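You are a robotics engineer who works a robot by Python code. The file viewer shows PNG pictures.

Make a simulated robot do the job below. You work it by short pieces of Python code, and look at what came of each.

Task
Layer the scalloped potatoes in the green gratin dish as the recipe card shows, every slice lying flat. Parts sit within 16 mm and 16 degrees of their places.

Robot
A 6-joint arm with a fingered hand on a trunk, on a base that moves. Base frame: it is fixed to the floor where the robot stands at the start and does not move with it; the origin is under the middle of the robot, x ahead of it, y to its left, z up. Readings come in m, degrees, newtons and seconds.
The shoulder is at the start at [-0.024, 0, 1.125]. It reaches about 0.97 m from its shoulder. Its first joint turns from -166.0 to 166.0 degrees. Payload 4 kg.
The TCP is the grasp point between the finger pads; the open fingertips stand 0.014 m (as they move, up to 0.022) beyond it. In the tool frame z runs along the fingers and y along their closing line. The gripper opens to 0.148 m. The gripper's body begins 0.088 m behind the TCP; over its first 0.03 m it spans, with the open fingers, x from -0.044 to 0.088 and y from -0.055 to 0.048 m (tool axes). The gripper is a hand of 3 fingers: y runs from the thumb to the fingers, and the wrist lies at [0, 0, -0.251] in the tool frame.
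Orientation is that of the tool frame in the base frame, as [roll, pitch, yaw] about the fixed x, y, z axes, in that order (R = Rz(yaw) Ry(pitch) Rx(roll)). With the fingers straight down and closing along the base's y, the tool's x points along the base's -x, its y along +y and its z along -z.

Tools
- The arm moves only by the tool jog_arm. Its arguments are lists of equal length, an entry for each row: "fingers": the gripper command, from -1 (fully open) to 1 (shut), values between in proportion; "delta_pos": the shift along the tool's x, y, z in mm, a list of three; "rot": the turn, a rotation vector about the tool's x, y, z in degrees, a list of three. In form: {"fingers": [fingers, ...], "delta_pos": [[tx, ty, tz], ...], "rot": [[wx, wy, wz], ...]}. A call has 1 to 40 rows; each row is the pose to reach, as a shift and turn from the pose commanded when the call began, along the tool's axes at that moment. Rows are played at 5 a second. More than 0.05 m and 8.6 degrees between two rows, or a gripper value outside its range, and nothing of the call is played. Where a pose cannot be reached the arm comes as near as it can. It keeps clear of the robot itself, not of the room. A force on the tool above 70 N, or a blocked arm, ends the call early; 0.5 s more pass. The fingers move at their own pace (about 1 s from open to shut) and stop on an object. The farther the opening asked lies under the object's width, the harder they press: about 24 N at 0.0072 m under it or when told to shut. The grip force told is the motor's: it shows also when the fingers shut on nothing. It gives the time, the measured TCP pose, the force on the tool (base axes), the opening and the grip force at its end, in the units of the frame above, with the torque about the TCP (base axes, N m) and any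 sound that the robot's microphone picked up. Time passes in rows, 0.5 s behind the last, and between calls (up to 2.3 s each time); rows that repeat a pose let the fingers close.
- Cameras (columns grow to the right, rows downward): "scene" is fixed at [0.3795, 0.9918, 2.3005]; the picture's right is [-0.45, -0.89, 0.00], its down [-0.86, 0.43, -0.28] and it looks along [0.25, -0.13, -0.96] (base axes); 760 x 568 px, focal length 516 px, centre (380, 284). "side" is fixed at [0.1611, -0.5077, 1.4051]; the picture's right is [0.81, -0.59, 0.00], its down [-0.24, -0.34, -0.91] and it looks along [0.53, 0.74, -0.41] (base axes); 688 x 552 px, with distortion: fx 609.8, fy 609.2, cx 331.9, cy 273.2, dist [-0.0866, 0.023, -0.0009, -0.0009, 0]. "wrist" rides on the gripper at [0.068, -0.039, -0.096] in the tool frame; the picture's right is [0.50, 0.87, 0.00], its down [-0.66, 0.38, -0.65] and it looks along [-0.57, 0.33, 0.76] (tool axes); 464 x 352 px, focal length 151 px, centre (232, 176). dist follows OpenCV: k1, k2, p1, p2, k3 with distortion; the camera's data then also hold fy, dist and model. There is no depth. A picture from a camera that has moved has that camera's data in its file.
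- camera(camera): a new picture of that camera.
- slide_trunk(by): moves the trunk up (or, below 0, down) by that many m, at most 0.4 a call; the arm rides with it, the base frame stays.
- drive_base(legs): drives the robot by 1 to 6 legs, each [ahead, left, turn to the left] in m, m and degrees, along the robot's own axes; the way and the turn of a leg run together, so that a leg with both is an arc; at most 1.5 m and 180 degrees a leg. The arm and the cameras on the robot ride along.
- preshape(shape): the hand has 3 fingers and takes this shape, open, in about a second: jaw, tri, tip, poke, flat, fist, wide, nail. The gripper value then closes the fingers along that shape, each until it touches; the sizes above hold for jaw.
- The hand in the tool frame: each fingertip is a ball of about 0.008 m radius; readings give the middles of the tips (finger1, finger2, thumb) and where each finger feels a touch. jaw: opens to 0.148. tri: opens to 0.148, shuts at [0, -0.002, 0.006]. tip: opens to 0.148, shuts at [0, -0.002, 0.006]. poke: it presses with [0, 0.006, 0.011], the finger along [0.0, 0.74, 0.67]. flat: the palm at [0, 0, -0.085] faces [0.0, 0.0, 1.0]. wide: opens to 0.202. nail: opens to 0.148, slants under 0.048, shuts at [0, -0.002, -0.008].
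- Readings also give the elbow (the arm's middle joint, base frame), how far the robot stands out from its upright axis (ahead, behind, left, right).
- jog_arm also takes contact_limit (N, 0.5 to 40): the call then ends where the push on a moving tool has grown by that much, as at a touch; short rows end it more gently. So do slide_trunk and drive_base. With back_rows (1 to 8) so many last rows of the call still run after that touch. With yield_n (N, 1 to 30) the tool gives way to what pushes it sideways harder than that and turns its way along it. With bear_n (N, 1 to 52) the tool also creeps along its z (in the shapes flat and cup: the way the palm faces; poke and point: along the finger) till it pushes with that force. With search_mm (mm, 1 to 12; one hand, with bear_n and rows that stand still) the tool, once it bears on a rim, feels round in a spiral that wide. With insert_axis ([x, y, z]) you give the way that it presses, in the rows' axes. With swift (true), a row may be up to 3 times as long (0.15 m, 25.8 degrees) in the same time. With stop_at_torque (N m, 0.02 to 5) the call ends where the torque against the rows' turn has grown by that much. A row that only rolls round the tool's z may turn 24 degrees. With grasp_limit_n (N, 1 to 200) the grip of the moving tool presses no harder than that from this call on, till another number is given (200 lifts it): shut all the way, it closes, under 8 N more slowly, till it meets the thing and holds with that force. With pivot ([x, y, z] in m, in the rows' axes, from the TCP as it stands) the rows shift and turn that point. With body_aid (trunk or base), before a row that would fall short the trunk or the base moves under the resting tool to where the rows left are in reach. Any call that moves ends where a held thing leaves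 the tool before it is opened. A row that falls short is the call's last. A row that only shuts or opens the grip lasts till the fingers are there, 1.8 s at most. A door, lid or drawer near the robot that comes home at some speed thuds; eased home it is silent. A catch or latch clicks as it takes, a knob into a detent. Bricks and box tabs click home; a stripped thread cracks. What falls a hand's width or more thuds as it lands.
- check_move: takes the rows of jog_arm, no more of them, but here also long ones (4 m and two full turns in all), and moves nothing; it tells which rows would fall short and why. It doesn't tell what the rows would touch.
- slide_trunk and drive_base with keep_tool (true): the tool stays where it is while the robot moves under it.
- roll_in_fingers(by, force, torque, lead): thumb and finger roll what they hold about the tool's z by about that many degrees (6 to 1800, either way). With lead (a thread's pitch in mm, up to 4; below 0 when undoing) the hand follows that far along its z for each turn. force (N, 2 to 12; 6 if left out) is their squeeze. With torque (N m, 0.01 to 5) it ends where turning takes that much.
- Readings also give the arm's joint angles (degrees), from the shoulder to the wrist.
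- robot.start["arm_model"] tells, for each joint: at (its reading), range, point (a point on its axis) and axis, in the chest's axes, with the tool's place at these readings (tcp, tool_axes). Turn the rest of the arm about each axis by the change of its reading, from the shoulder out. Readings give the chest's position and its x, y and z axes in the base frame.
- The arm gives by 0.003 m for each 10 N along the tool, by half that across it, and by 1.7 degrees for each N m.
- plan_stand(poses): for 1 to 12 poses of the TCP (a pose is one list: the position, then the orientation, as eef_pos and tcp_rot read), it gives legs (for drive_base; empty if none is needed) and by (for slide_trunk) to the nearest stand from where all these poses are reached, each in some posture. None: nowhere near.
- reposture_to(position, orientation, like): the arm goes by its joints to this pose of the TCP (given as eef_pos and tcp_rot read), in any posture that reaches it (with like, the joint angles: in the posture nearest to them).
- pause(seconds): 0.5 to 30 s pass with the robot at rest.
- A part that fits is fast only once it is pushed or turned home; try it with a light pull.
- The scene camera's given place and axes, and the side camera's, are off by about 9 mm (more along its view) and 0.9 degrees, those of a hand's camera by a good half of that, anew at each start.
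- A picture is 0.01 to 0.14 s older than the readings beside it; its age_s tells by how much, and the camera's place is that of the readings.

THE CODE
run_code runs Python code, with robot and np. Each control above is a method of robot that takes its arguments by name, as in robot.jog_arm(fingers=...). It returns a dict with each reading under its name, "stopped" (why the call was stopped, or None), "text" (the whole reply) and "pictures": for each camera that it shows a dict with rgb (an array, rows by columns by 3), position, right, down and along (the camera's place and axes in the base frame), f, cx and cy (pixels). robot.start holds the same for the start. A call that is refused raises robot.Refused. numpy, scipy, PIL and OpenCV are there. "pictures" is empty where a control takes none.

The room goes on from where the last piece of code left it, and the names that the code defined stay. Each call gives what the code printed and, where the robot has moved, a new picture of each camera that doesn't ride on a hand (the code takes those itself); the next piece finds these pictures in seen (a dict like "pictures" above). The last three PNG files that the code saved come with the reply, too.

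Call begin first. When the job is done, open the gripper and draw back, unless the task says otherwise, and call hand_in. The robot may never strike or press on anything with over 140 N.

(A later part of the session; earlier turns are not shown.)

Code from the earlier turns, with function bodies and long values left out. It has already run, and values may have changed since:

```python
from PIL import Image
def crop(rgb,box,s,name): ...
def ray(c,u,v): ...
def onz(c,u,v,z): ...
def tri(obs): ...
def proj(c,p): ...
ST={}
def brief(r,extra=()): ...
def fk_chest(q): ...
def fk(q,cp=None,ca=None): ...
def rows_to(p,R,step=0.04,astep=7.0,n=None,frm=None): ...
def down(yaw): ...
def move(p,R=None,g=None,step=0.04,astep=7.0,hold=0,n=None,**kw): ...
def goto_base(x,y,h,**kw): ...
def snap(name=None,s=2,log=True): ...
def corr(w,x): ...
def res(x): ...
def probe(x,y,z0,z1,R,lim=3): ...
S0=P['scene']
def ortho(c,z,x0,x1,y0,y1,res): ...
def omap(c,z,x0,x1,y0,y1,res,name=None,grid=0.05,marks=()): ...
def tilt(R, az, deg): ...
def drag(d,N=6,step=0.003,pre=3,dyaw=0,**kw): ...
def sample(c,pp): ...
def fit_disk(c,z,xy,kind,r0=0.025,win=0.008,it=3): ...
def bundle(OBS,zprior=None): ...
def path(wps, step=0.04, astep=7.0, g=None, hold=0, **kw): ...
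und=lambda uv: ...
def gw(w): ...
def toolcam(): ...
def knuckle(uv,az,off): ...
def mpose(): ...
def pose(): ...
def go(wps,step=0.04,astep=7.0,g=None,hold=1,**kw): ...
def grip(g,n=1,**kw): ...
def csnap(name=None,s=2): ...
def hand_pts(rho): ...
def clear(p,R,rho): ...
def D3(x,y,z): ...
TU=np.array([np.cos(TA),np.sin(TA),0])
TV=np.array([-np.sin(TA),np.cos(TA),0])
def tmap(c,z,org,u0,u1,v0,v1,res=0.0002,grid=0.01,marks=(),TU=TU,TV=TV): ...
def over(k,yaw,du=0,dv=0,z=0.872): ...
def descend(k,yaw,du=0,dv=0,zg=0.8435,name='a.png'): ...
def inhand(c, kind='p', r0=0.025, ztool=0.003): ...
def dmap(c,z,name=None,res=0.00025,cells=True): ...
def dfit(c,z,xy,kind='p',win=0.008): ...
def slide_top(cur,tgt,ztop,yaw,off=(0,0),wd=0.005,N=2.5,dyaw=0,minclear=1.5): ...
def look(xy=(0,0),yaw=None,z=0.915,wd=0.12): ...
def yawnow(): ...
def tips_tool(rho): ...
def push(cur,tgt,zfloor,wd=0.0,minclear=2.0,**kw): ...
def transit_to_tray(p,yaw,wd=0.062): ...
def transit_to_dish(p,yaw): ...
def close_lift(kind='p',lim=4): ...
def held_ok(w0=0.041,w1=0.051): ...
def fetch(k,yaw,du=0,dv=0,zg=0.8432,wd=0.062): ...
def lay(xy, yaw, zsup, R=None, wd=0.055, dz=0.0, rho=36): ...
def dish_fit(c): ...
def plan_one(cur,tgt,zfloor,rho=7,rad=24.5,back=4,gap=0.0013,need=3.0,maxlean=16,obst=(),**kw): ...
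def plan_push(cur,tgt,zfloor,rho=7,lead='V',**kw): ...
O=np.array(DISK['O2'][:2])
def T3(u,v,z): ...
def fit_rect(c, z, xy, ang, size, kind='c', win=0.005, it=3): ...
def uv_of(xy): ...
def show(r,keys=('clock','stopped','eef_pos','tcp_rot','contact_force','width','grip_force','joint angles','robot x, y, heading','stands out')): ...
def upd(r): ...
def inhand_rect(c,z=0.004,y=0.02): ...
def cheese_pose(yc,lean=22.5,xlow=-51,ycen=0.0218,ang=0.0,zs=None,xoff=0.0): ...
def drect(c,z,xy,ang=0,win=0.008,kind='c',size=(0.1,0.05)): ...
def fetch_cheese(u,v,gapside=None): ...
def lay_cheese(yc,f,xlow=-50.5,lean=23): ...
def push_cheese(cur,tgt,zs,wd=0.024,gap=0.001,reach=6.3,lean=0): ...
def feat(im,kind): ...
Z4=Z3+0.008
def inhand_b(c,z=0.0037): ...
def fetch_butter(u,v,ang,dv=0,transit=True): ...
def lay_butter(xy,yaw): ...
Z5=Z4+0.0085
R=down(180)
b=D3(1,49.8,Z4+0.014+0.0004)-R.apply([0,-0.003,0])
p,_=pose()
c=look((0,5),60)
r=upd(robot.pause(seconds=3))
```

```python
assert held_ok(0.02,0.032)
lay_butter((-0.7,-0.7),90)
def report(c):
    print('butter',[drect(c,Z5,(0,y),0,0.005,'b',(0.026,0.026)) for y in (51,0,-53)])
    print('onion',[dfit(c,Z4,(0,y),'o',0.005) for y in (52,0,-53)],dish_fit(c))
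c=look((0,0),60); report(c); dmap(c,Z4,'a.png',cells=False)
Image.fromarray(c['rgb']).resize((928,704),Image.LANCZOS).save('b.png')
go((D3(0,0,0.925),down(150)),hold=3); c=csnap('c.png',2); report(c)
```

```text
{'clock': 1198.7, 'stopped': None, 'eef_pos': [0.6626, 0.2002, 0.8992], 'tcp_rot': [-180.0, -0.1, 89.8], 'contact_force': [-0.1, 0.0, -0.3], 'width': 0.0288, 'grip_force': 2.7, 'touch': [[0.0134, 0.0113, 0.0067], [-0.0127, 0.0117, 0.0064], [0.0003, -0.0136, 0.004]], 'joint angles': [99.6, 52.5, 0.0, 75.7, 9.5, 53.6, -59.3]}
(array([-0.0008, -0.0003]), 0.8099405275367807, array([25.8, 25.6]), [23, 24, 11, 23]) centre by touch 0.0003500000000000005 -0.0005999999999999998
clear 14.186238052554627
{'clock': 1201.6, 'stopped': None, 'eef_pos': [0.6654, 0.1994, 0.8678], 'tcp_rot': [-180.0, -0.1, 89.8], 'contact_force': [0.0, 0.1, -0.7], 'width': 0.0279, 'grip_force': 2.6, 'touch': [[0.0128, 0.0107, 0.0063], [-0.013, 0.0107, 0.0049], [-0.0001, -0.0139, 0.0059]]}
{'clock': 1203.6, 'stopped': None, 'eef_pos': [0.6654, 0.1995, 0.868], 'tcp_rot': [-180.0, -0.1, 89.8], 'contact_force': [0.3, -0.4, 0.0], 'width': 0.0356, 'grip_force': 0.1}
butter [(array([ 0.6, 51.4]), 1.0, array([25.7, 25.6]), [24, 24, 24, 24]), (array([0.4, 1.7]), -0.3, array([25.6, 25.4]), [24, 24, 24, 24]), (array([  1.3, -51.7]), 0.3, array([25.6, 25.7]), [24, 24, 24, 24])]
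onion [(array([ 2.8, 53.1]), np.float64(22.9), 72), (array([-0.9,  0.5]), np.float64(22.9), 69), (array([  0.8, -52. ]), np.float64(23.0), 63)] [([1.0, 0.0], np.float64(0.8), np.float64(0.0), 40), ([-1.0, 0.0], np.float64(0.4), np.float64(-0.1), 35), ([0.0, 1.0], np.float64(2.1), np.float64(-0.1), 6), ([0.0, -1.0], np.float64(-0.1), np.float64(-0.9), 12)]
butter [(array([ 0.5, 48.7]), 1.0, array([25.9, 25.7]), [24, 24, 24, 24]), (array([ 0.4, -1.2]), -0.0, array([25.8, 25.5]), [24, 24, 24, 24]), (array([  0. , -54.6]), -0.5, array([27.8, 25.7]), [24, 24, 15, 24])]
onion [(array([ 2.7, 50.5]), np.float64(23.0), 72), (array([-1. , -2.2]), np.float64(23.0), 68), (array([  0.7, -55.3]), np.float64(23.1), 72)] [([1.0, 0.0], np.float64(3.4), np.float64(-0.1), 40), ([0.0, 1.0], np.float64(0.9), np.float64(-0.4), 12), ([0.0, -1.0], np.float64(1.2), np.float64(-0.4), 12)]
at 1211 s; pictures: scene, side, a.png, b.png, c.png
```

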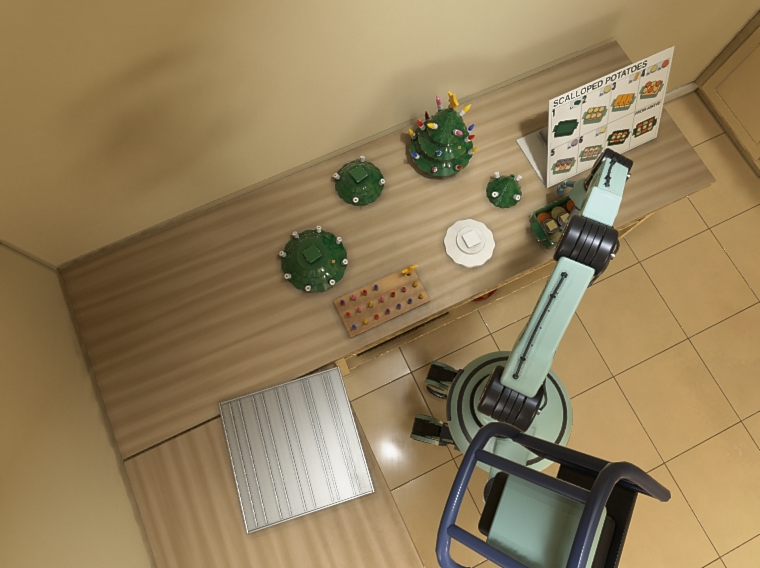

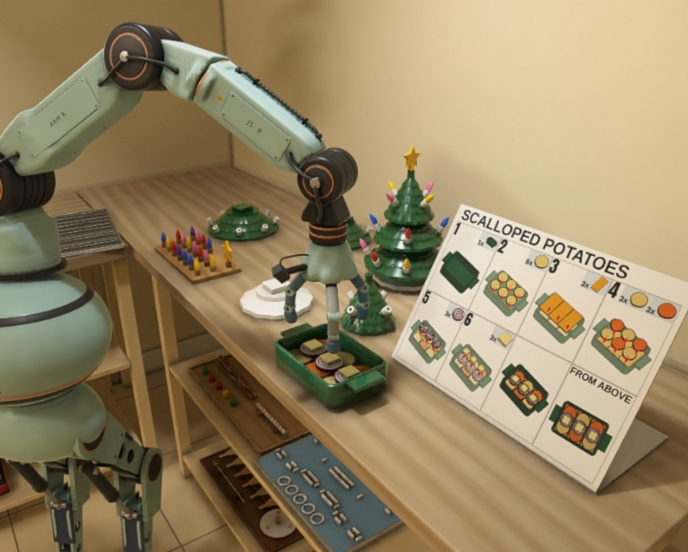

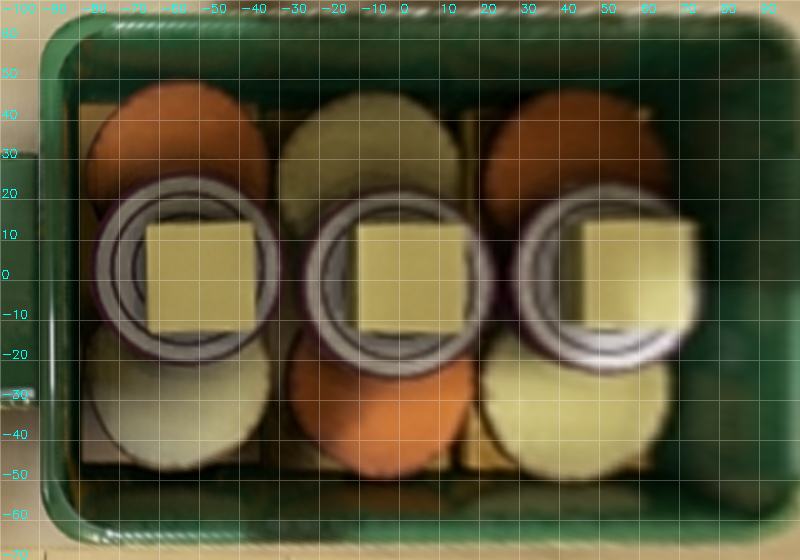

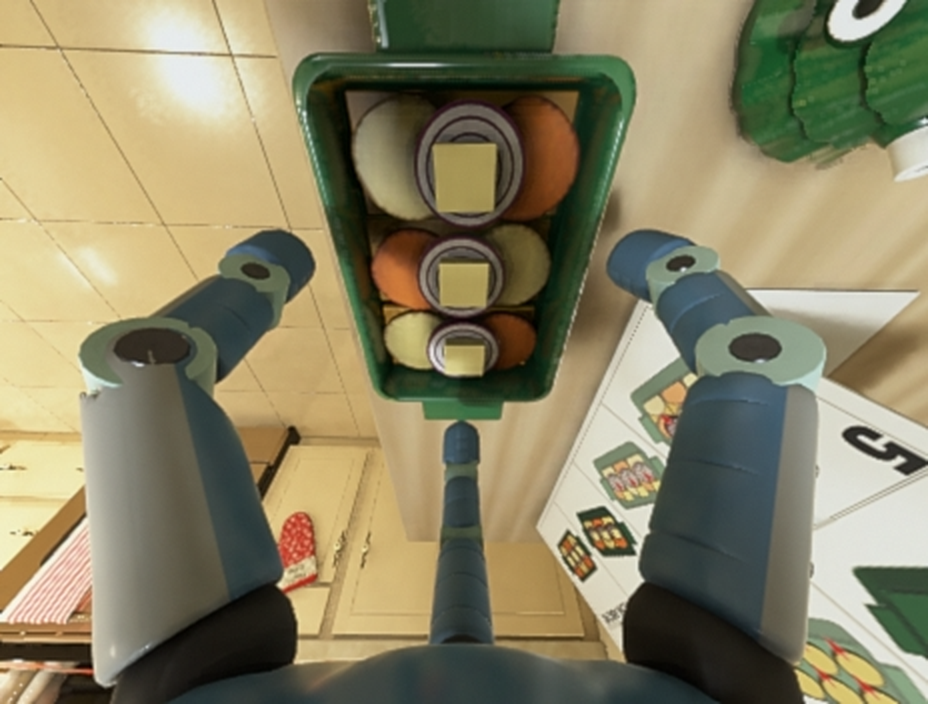

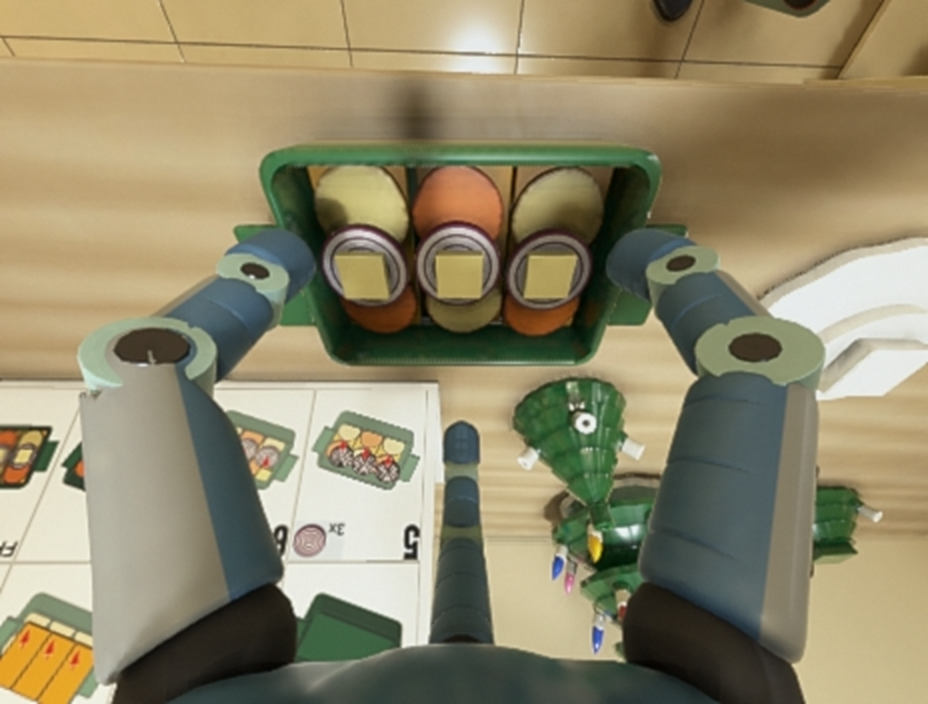

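```python
print(pose())
print(O,TU,TV)
from PIL import Image
r=robot.camera(camera='scene')
im=r['pictures']['scene']['rgb']
a=np.hstack([S0['rgb'] if 'rgb' in S0 else S0['scene']['rgb'],im])
Image.fromarray(a).save('cmp.png')
```

```text
(array([0.6649, 0.2014, 0.9239]), Rotation.from_matrix(array([[-0.866 ,  0.5   , -0.0038],
                            [ 0.5   ,  0.866 , -0.001 ],
                            [ 0.0028, -0.0028, -1.    ]])))
[0.3822 1.226 ] [ 0.9839 -0.1788  0.    ] [0.1788 0.9839 0.    ]
at 1211 s; pictures: cmp.png
```

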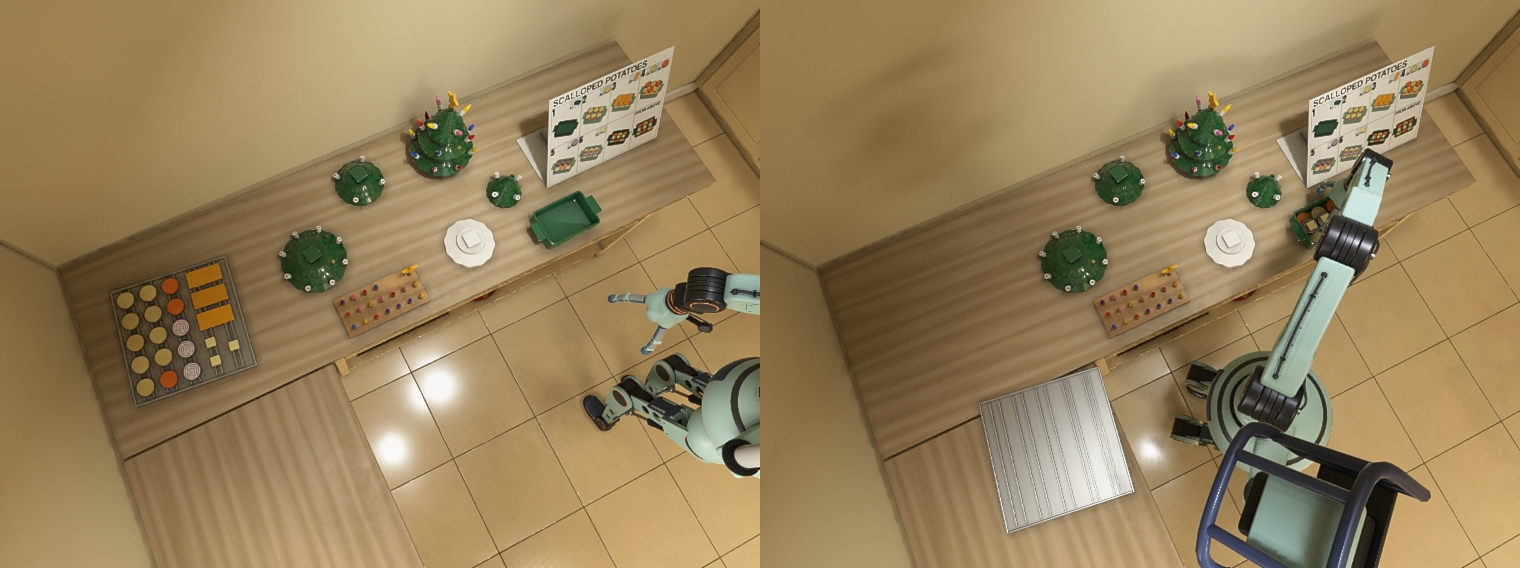

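```python
sc=r['pictures']['scene']
s0=S0 if 'rgb' in S0 else S0['scene']
A=np.array([onz(sc,u,v,0.833) for u,v in [(110,292),(226,257),(257,365),(136,407)]])
B=np.array([onz(sc,u,v,0.833) for u,v in [(219,403),(335,367),(373,492),(249,532)]])
print(A,B,A.mean(0)-B.mean(0))
for Q in (A,B):
    e=(Q[0]-Q[3])+(Q[1]-Q[2]); print(np.degrees(np.arctan2(e[1],e[0])),np.linalg.norm(Q[0]-Q[3]),np.linalg.norm(Q[0]-Q[1]))
print(T3(52,-6,0.83))
rr=transit_to_tray(T3(52,-120,0.95),170,wd=0.12)
show(rr)
c=csnap('w.png')
Image.fromarray(tmap(c,0.833,O,-0.2,0.3,-0.3,0.25,res=0.0006,grid=0.05)).save('m.png')
```

```text
[[1.0992 1.5213 0.833 ]
 [1.0467 1.1746 0.833 ]
 [0.7057 1.2177 0.833 ]
 [0.7497 1.5624 0.833 ]] [[0.6562 1.353  0.833 ]
 [0.6011 1.0227 0.833 ]
 [0.2575 1.0741 0.833 ]
 [0.316  1.4052 0.833 ]] [0.4426 0.1553 0.    ]
-6.963391851233094 0.35185951777973923 0.35065043514366695
-8.605933286516116 0.344219874243025 0.3348580959861096
[0.4322 1.2108 0.83  ]
{'clock': 1217.9, 'stopped': None, 'eef_pos': [0.4126, 1.0976, 0.9493], 'tcp_rot': [-179.9, -0.2, 170.1], 'contact_force': [-0.6, 0.7, 0.0], 'width': 0.1177, 'grip_force': 0.1, 'joint angles': [-29.2, 16.3, 0.0, 119.7, -6.0, 37.5, -0.6], 'robot x, y, heading': [0.314, 0.7107, 45.8], 'stands out': [0.423, 0.28, 0.342, 0.26]}
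at 1218 s; pictures: scene, side, w.png, m.png
```

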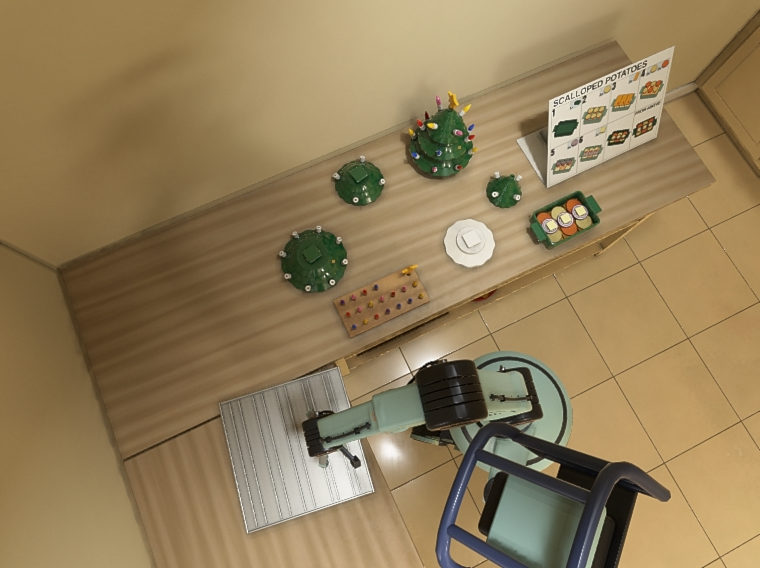

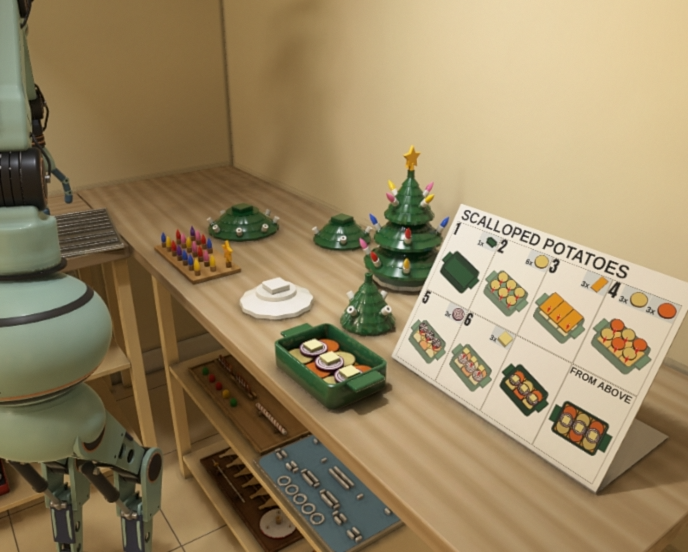

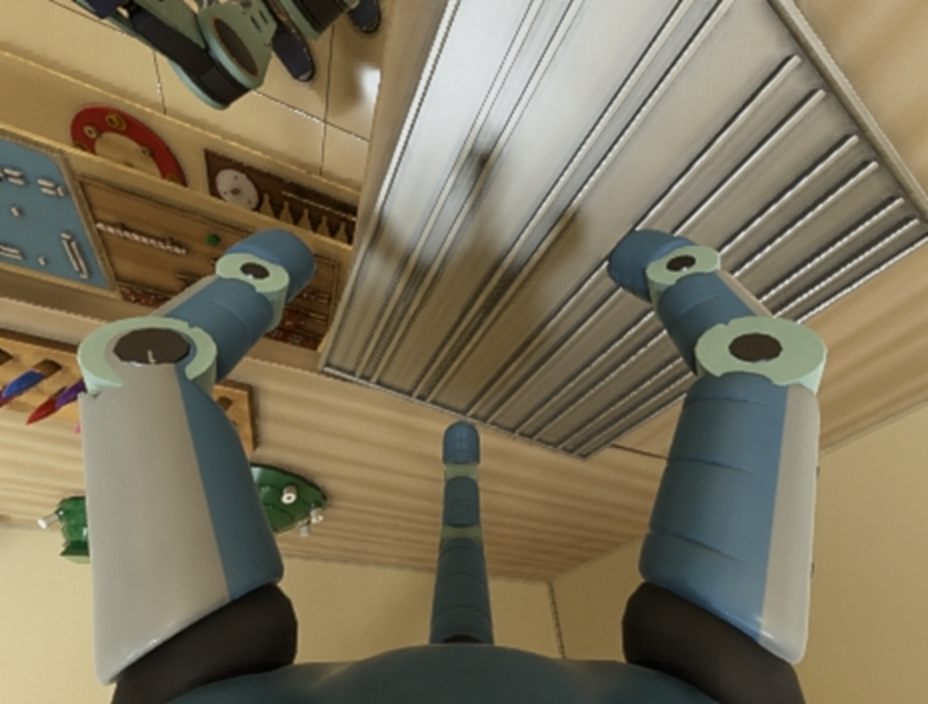

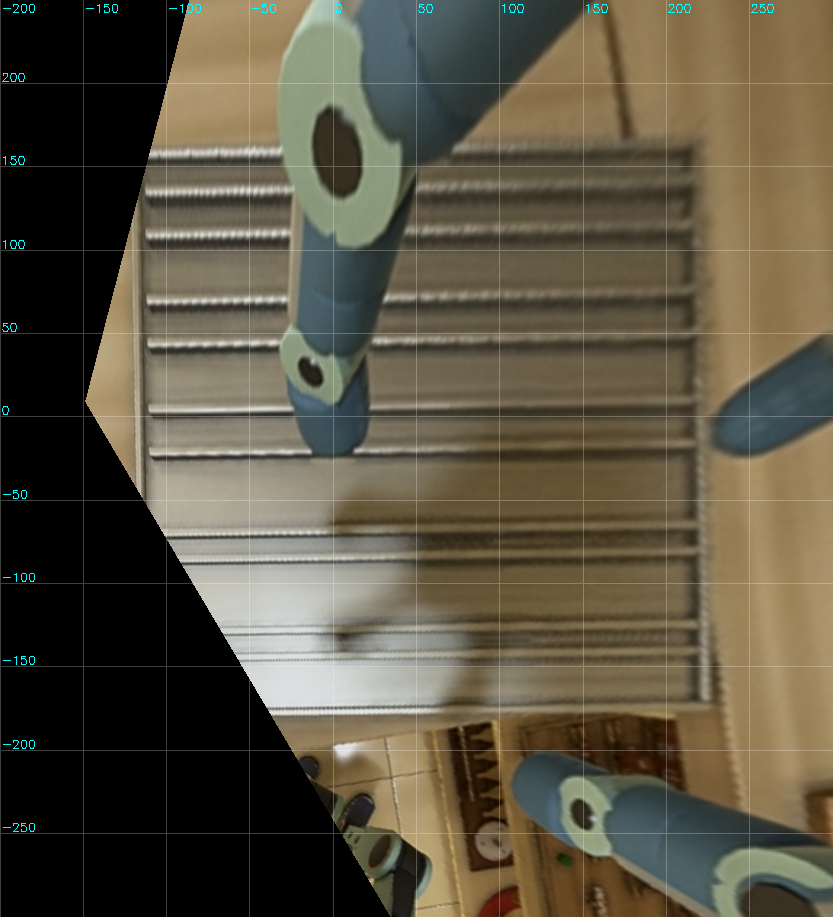

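```python
rr=upd(robot.preshape(shape='jaw')); 
rr=grip(-1,3,grasp_limit_n=200)
print(rr['text'])
def chk(wps):
    p0,R0=pose()
    r=robot.check_move(fingers=[-1]*len(wps),delta_pos=[(R0.inv().apply(np.array(p)-p0)*1000).tolist() for p,R in wps],rot=[(R0.inv()*R).as_rotvec(degrees=True).tolist() for p,R in wps])
    print(r['text'])
chk([(T3(52,-240,0.93),down(170.5)),(T3(52,-240,0.838),down(170.5)),(T3(52,-60,0.838),down(170.5)),(T3(52,-60,0.93),down(170.5)),(T3(-185,70,0.93),down(81)),(T3(-185,70,0.838),down(81)),(np.array([0.45,1.3,0.838]),down(81)),(np.array([0.655,1.31,0.838]),down(81))])
```

```text
clock: 1219.5
eef_pos: [0.4126, 1.0976, 0.9493]
tcp_rot: [-179.9, -0.2, 170.1]
contact_force: [0.2, -0.2, 0.8]
mean force: [0.26, 0.04, 0.09]
wrist_torque: [-0.02, 0.01, 0.01]
width: 0.147
grip_force: 0.0
shape: jaw
fingertips: [[0.0706, 0.041, 0.0062], [-0.071, 0.0413, 0.0058], [0.0001, -0.0823, 0.0059]]
joint angles: [-29.2, 16.3, 0.0, 119.7, -6.0, 37.5, -0.5]
elbow: [0.367, 0.8639, 1.4503]
joints allow a turn about the tool's z of: [170.0, -170.0]
trunk travel left (down, up): [-0.273, 0.044]
robot x, y, heading: [0.314, 0.7107, 45.8]
stands out: [0.431, 0.28, 0.342, 0.26]
chest position: [0.278, 0.6742, 1.1268]
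chest axes: [[0.6909, 0.7103, -0.1348], [-0.7168, 0.6973, 0.0], [0.094, 0.0966, 0.9909]]
every row is in reach
fingertips at the last pose, as now bent (base frame): [[0.708, 1.376, 0.832], [0.686, 1.236, 0.831], [0.575, 1.325, 0.831]]
at 1220 s; pictures: scene, side
```

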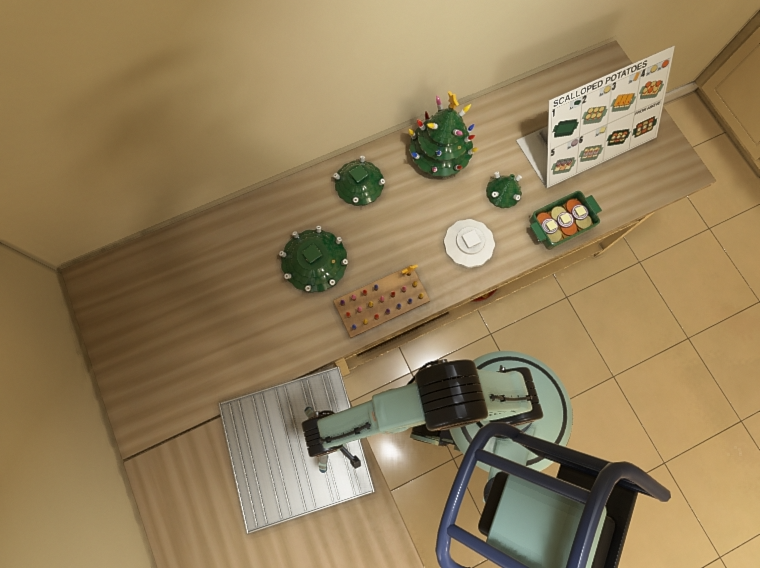

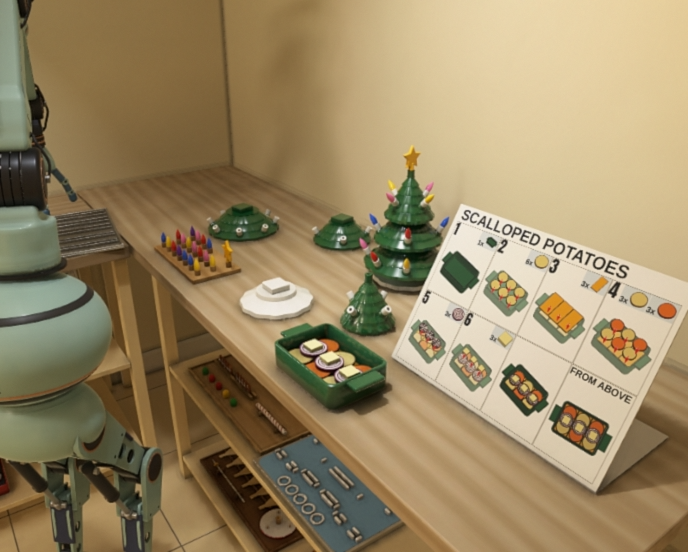

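```python
Rv=down(170.6)
go((T3(52,-240,0.90),Rv),step=0.03,hold=2)
go((T3(52,-240,0.855),Rv),step=0.015,hold=2)
rr=go((T3(52,-240,0.8375),Rv),step=0.004,hold=2,contact_limit=4); brief(rr,('mean force',))
if not rr['stopped']:
    rr=go((T3(52,-200,0.8375),Rv),step=0.004,hold=2,contact_limit=12); print(rr['text'])
c=csnap('w.png')
Image.fromarray(tmap(c,0.833,O,-0.2,0.3,-0.3,0.25,res=0.0006,grid=0.05)).save('m.png')
```

```text
{'clock': 1223.7, 'stopped': None, 'eef_pos': [0.391, 0.9808, 0.8371], 'tcp_rot': [-179.8, -0.1, 170.5], 'contact_force': [-0.5, -0.2, 0.1], 'width': 0.147, 'grip_force': 0.1, 'mean force': [-0.32, -0.01, -0.24]}
clock: 1226.3
eef_pos: [0.3975, 1.0192, 0.8376]
tcp_rot: [-179.9, -0.2, 170.5]
contact_force: [-0.7, -1.9, 0.2]
mean force: [-0.32, -2.02, 0.21]
wrist_torque: [-0.01, 0.0, -0.04]
width: 0.147
grip_force: 0.1
shape: jaw
fingertips: [[0.0715, 0.0423, 0.0059], [-0.0713, 0.042, 0.0065], [0.0001, -0.0823, 0.0059]]
touch: [[0.0747, 0.0486, 0.0081], [-0.074, 0.051, 0.0084], -]
joint angles: [-26.9, 25.4, 0.0, 135.7, -15.7, 12.5, 7.3]
elbow: [0.3841, 0.9092, 1.4172]
joints allow a turn about the tool's z of: [160.0, -180.0]
trunk travel left (down, up): [-0.273, 0.044]
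robot x, y, heading: [0.314, 0.7107, 45.8]
stands out: [0.365, 0.28, 0.342, 0.26]
chest position: [0.278, 0.6741, 1.1268]
chest axes: [[0.6909, 0.7103, -0.1347], [-0.7168, 0.6973, 0.0001], [0.094, 0.0965, 0.9909]]
at 1226 s; pictures: scene, side, w.png, m.png
```

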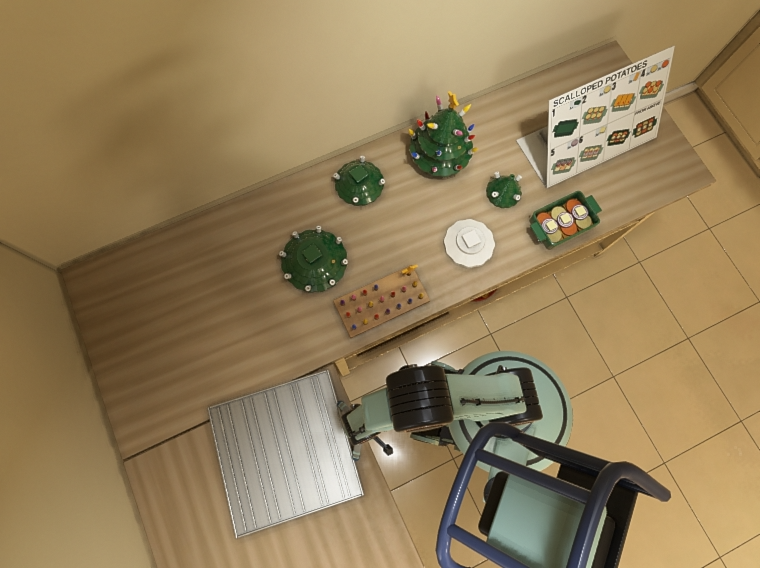

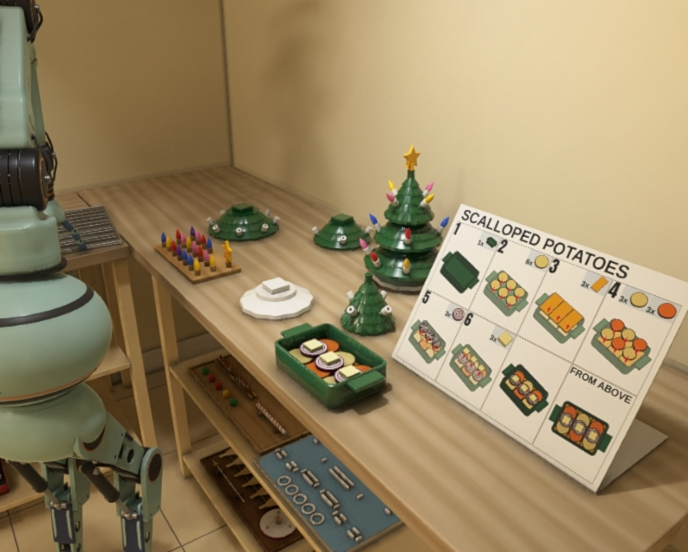

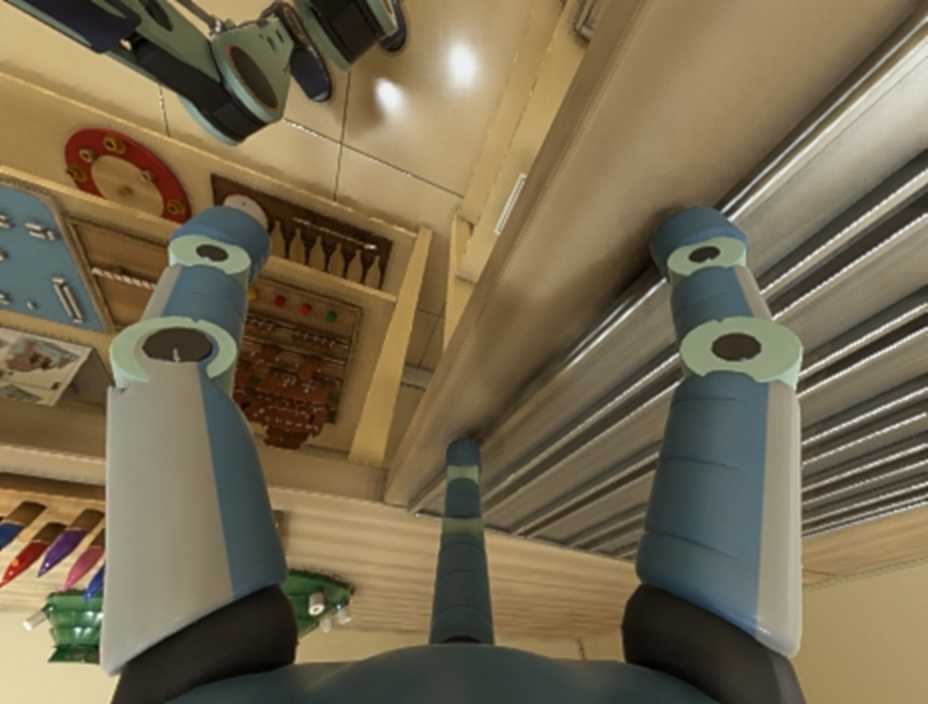

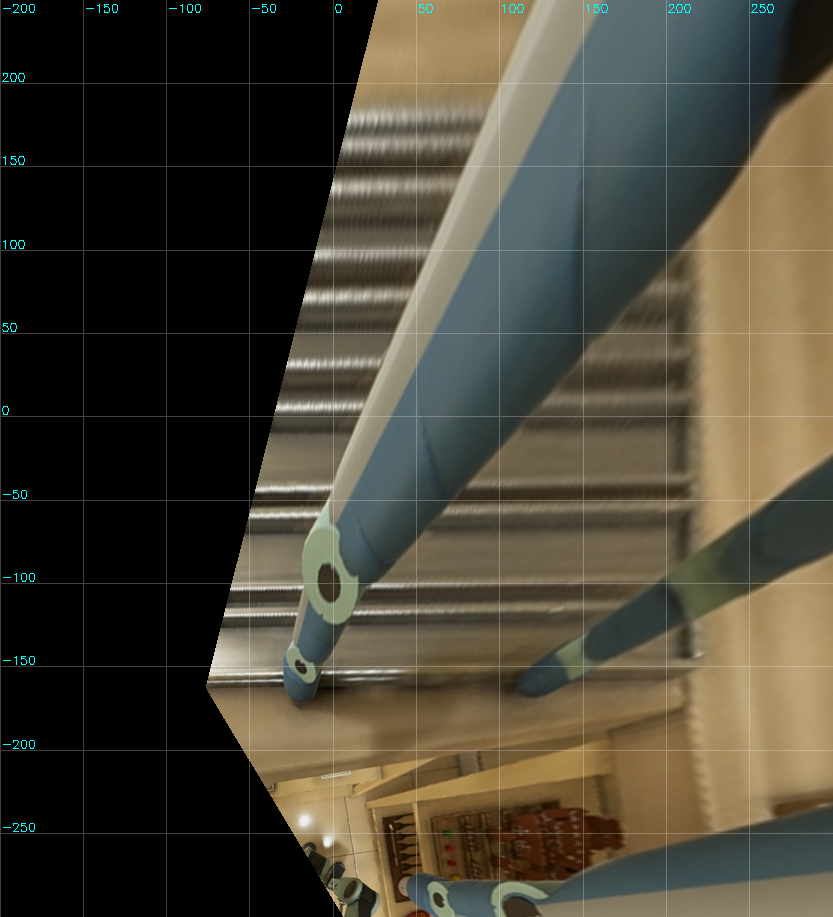

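```python
rr=go((T3(52,-45,0.8378),down(171.2)),step=0.005,hold=2,contact_limit=10); print(rr['text'])
p,R=pose()
go((p-TV*0.012,R),step=0.006,hold=1)
go((p-TV*0.012+[0,0,0.10],R),step=0.025,hold=2)
c=csnap('w.png')
Image.fromarray(tmap(c,0.833,O,-0.2,0.3,-0.1,0.45,res=0.0006,grid=0.05)).save('m.png')
```

```text
clock: 1233.6
eef_pos: [0.4258, 1.1708, 0.8395]
tcp_rot: [179.8, 0.3, 171.2]
contact_force: [-0.4, -2.3, 0.2]
mean force: [-0.27, -2.27, 0.06]
wrist_torque: [-0.04, 0.03, -0.09]
width: 0.1471
grip_force: 0.2
shape: jaw
fingertips: [[0.0715, 0.0407, 0.0065], [-0.071, 0.0411, 0.0066], [0.0001, -0.0823, 0.0059]]
touch: [[0.0732, 0.048, 0.007], [-0.074, 0.0486, 0.0073], -]
joint angles: [-29.4, 36.9, 0.0, 105.8, -8.0, 30.5, 0.7]
elbow: [0.3879, 0.9661, 1.3661]
joints allow a turn about the tool's z of: [170.0, -170.0]
trunk travel left (down, up): [-0.273, 0.044]
robot x, y, heading: [0.314, 0.7107, 45.8]
stands out: [0.493, 0.28, 0.342, 0.26]
chest position: [0.278, 0.6741, 1.1268]
chest axes: [[0.6909, 0.7103, -0.1347], [-0.7168, 0.6973, 0.0001], [0.094, 0.0965, 0.9909]]
at 1236 s; pictures: scene, side, w.png, m.png
```

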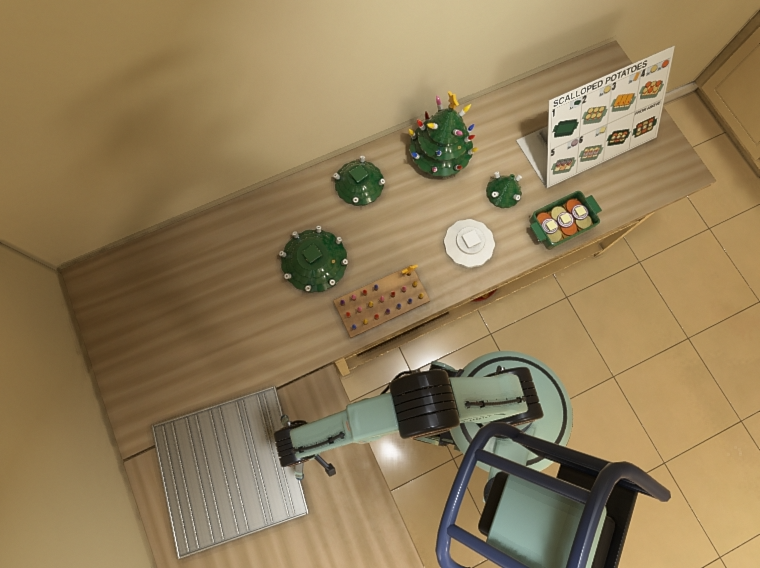

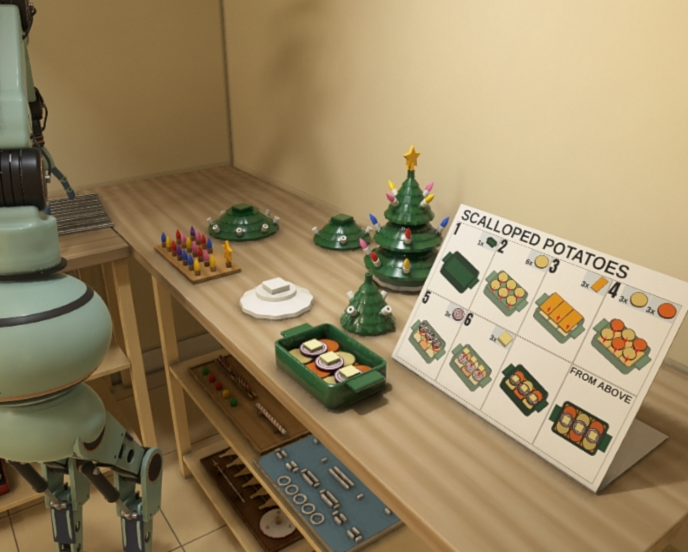

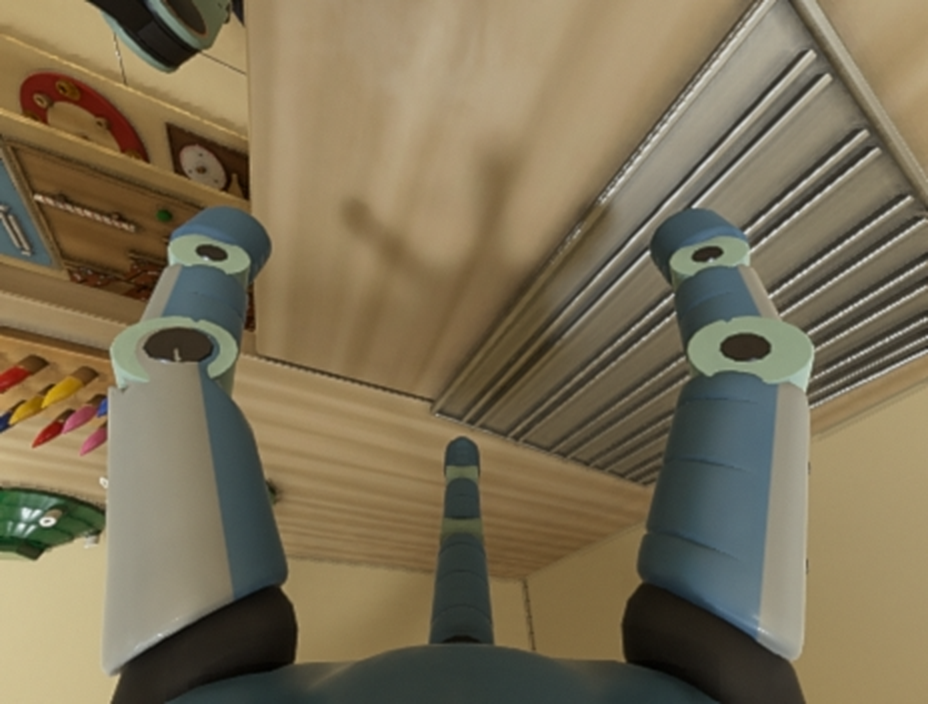

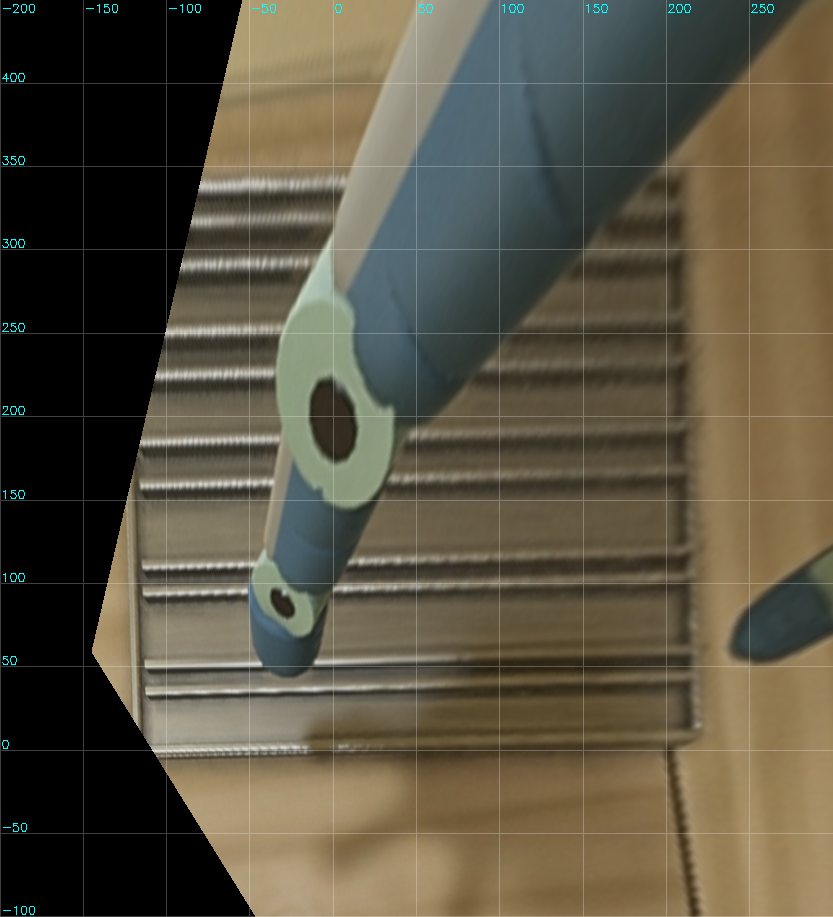

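```python
rr=goto_base(0.315,0.748,45.8); show(rr)
Ru=down(81.5)
p,R=pose()
go([(T3(-60,60,0.95),down(125)),(T3(-188,120,0.93),Ru)],step=0.03,hold=3)
show(ST)
c=csnap('w.png')
m=tmap(c,0.833,O,-0.3,0.3,-0.1,0.45,res=0.0006,grid=0.05)
Image.fromarray(m).save('m.png')
chk([(T3(-188,120,0.838),Ru),(T3(30,144,0.838),Ru),(T3(235,168,0.838),down(82.3))])
```

```text
{'clock': 1237.4, 'stopped': None, 'eef_pos': [0.4238, 1.1974, 0.9368], 'tcp_rot': [179.9, 0.2, 171.3], 'contact_force': [0.6, 0.0, 0.6], 'width': 0.147, 'grip_force': 0.1, 'joint angles': [-30.0, 24.3, 0.0, 107.7, -6.3, 41.2, -1.0], 'robot x, y, heading': [0.319, 0.7507, 45.7], 'stands out': [0.484, 0.279, 0.343, 0.26]}
{'clock': 1240.9, 'stopped': None, 'eef_pos': [0.2204, 1.3757, 0.931], 'tcp_rot': [179.7, -0.2, 81.3], 'contact_force': [0.6, 0.5, 0.0], 'width': 0.147, 'grip_force': 0.0, 'joint angles': [-52.2, 49.6, 0.0, 63.5, -7.3, 62.2, 109.8], 'robot x, y, heading': [0.3191, 0.7508, 45.7], 'stands out': [0.473, 0.28, 0.608, 0.26]}
every row is in reach
fingertips at the last pose, as now bent (base frame): [[0.692, 1.416, 0.831], [0.674, 1.276, 0.831], [0.561, 1.362, 0.832]]
at 1241 s; pictures: scene, side, w.png, m.png
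```

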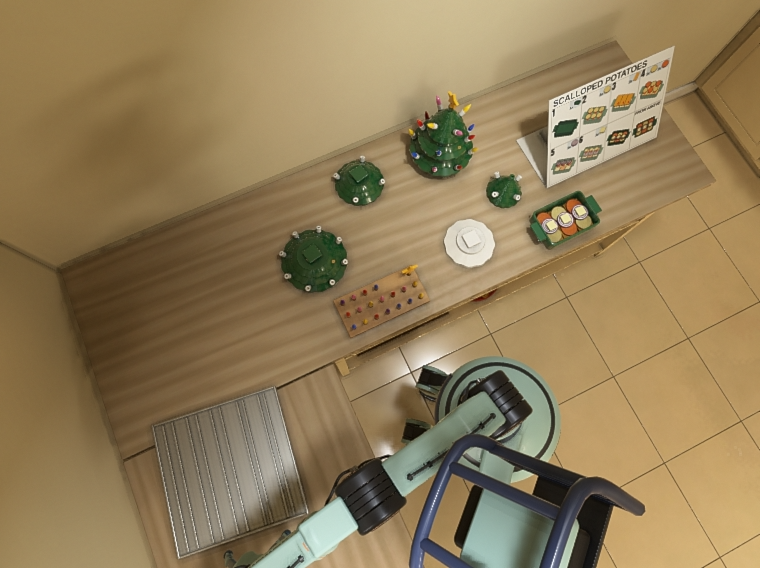

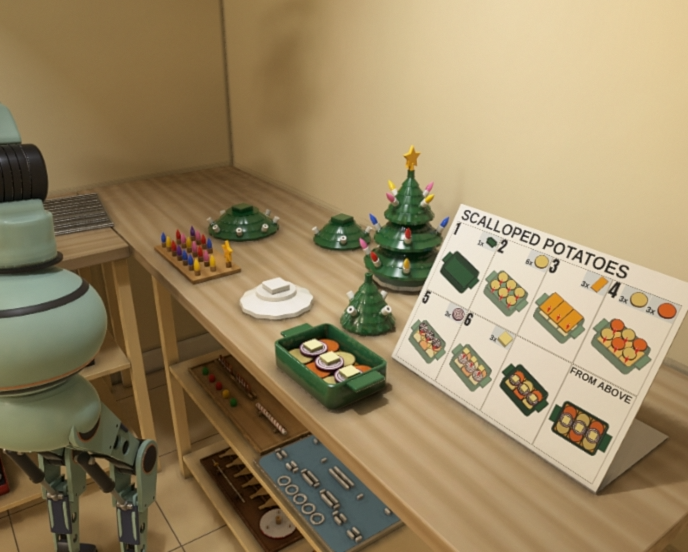

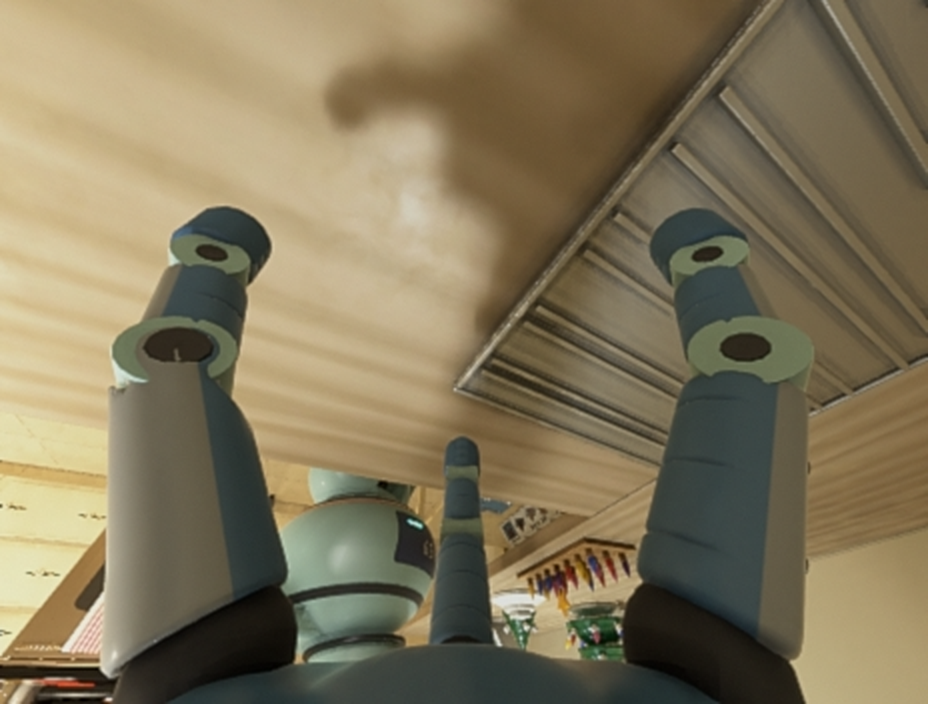

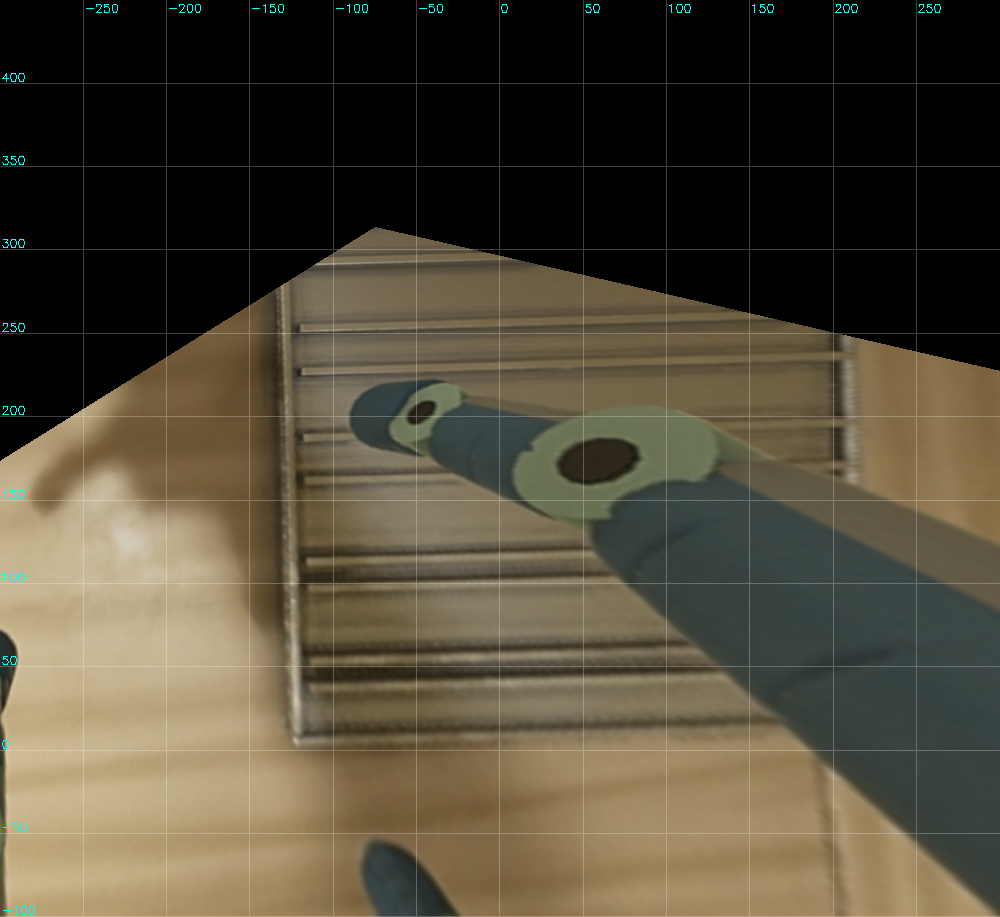

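```python
go((T3(-194,120,0.86),Ru),step=0.015,hold=2)
rr=go((T3(-194,120,0.8378),Ru),step=0.004,hold=2,contact_limit=4); brief(rr,('mean force',))
if not rr['stopped']:
    rr=go((T3(-100,130,0.8378),Ru),step=0.005,hold=2,contact_limit=9); brief(rr,('mean force','touch'))
if not rr['stopped']:
    rr=go((T3(20,144,0.8378),down(82)),step=0.005,hold=2,contact_limit=9); brief(rr,('mean force','touch'))
```

```text
{'clock': 1244.3, 'stopped': None, 'eef_pos': [0.2127, 1.3784, 0.8386], 'tcp_rot': [180.0, 0.3, 81.7], 'contact_force': [-0.5, -0.5, -0.9], 'width': 0.147, 'grip_force': 0.0, 'mean force': [0.24, 0.09, -0.2]}
{'clock': 1248.7, 'stopped': None, 'eef_pos': [0.3074, 1.373, 0.8378], 'tcp_rot': [179.9, -0.2, 81.5], 'contact_force': [-2.5, 0.1, -1.1], 'width': 0.1471, 'grip_force': 0.0, 'mean force': [-1.79, 0.08, 0.05], 'touch': [[0.0736, 0.049, 0.0069], [-0.0723, 0.0502, 0.0059], None]}
{'clock': 1254.3, 'stopped': None, 'eef_pos': [0.4275, 1.3633, 0.8362], 'tcp_rot': [-179.8, -0.2, 81.9], 'contact_force': [-1.4, 0.4, -1.4], 'width': 0.1472, 'grip_force': 0.0, 'mean force': [-1.67, 0.55, -0.15], 'touch': [[0.073, 0.0493, 0.0079], None, None]}
at 1254 s; pictures: scene, side
```

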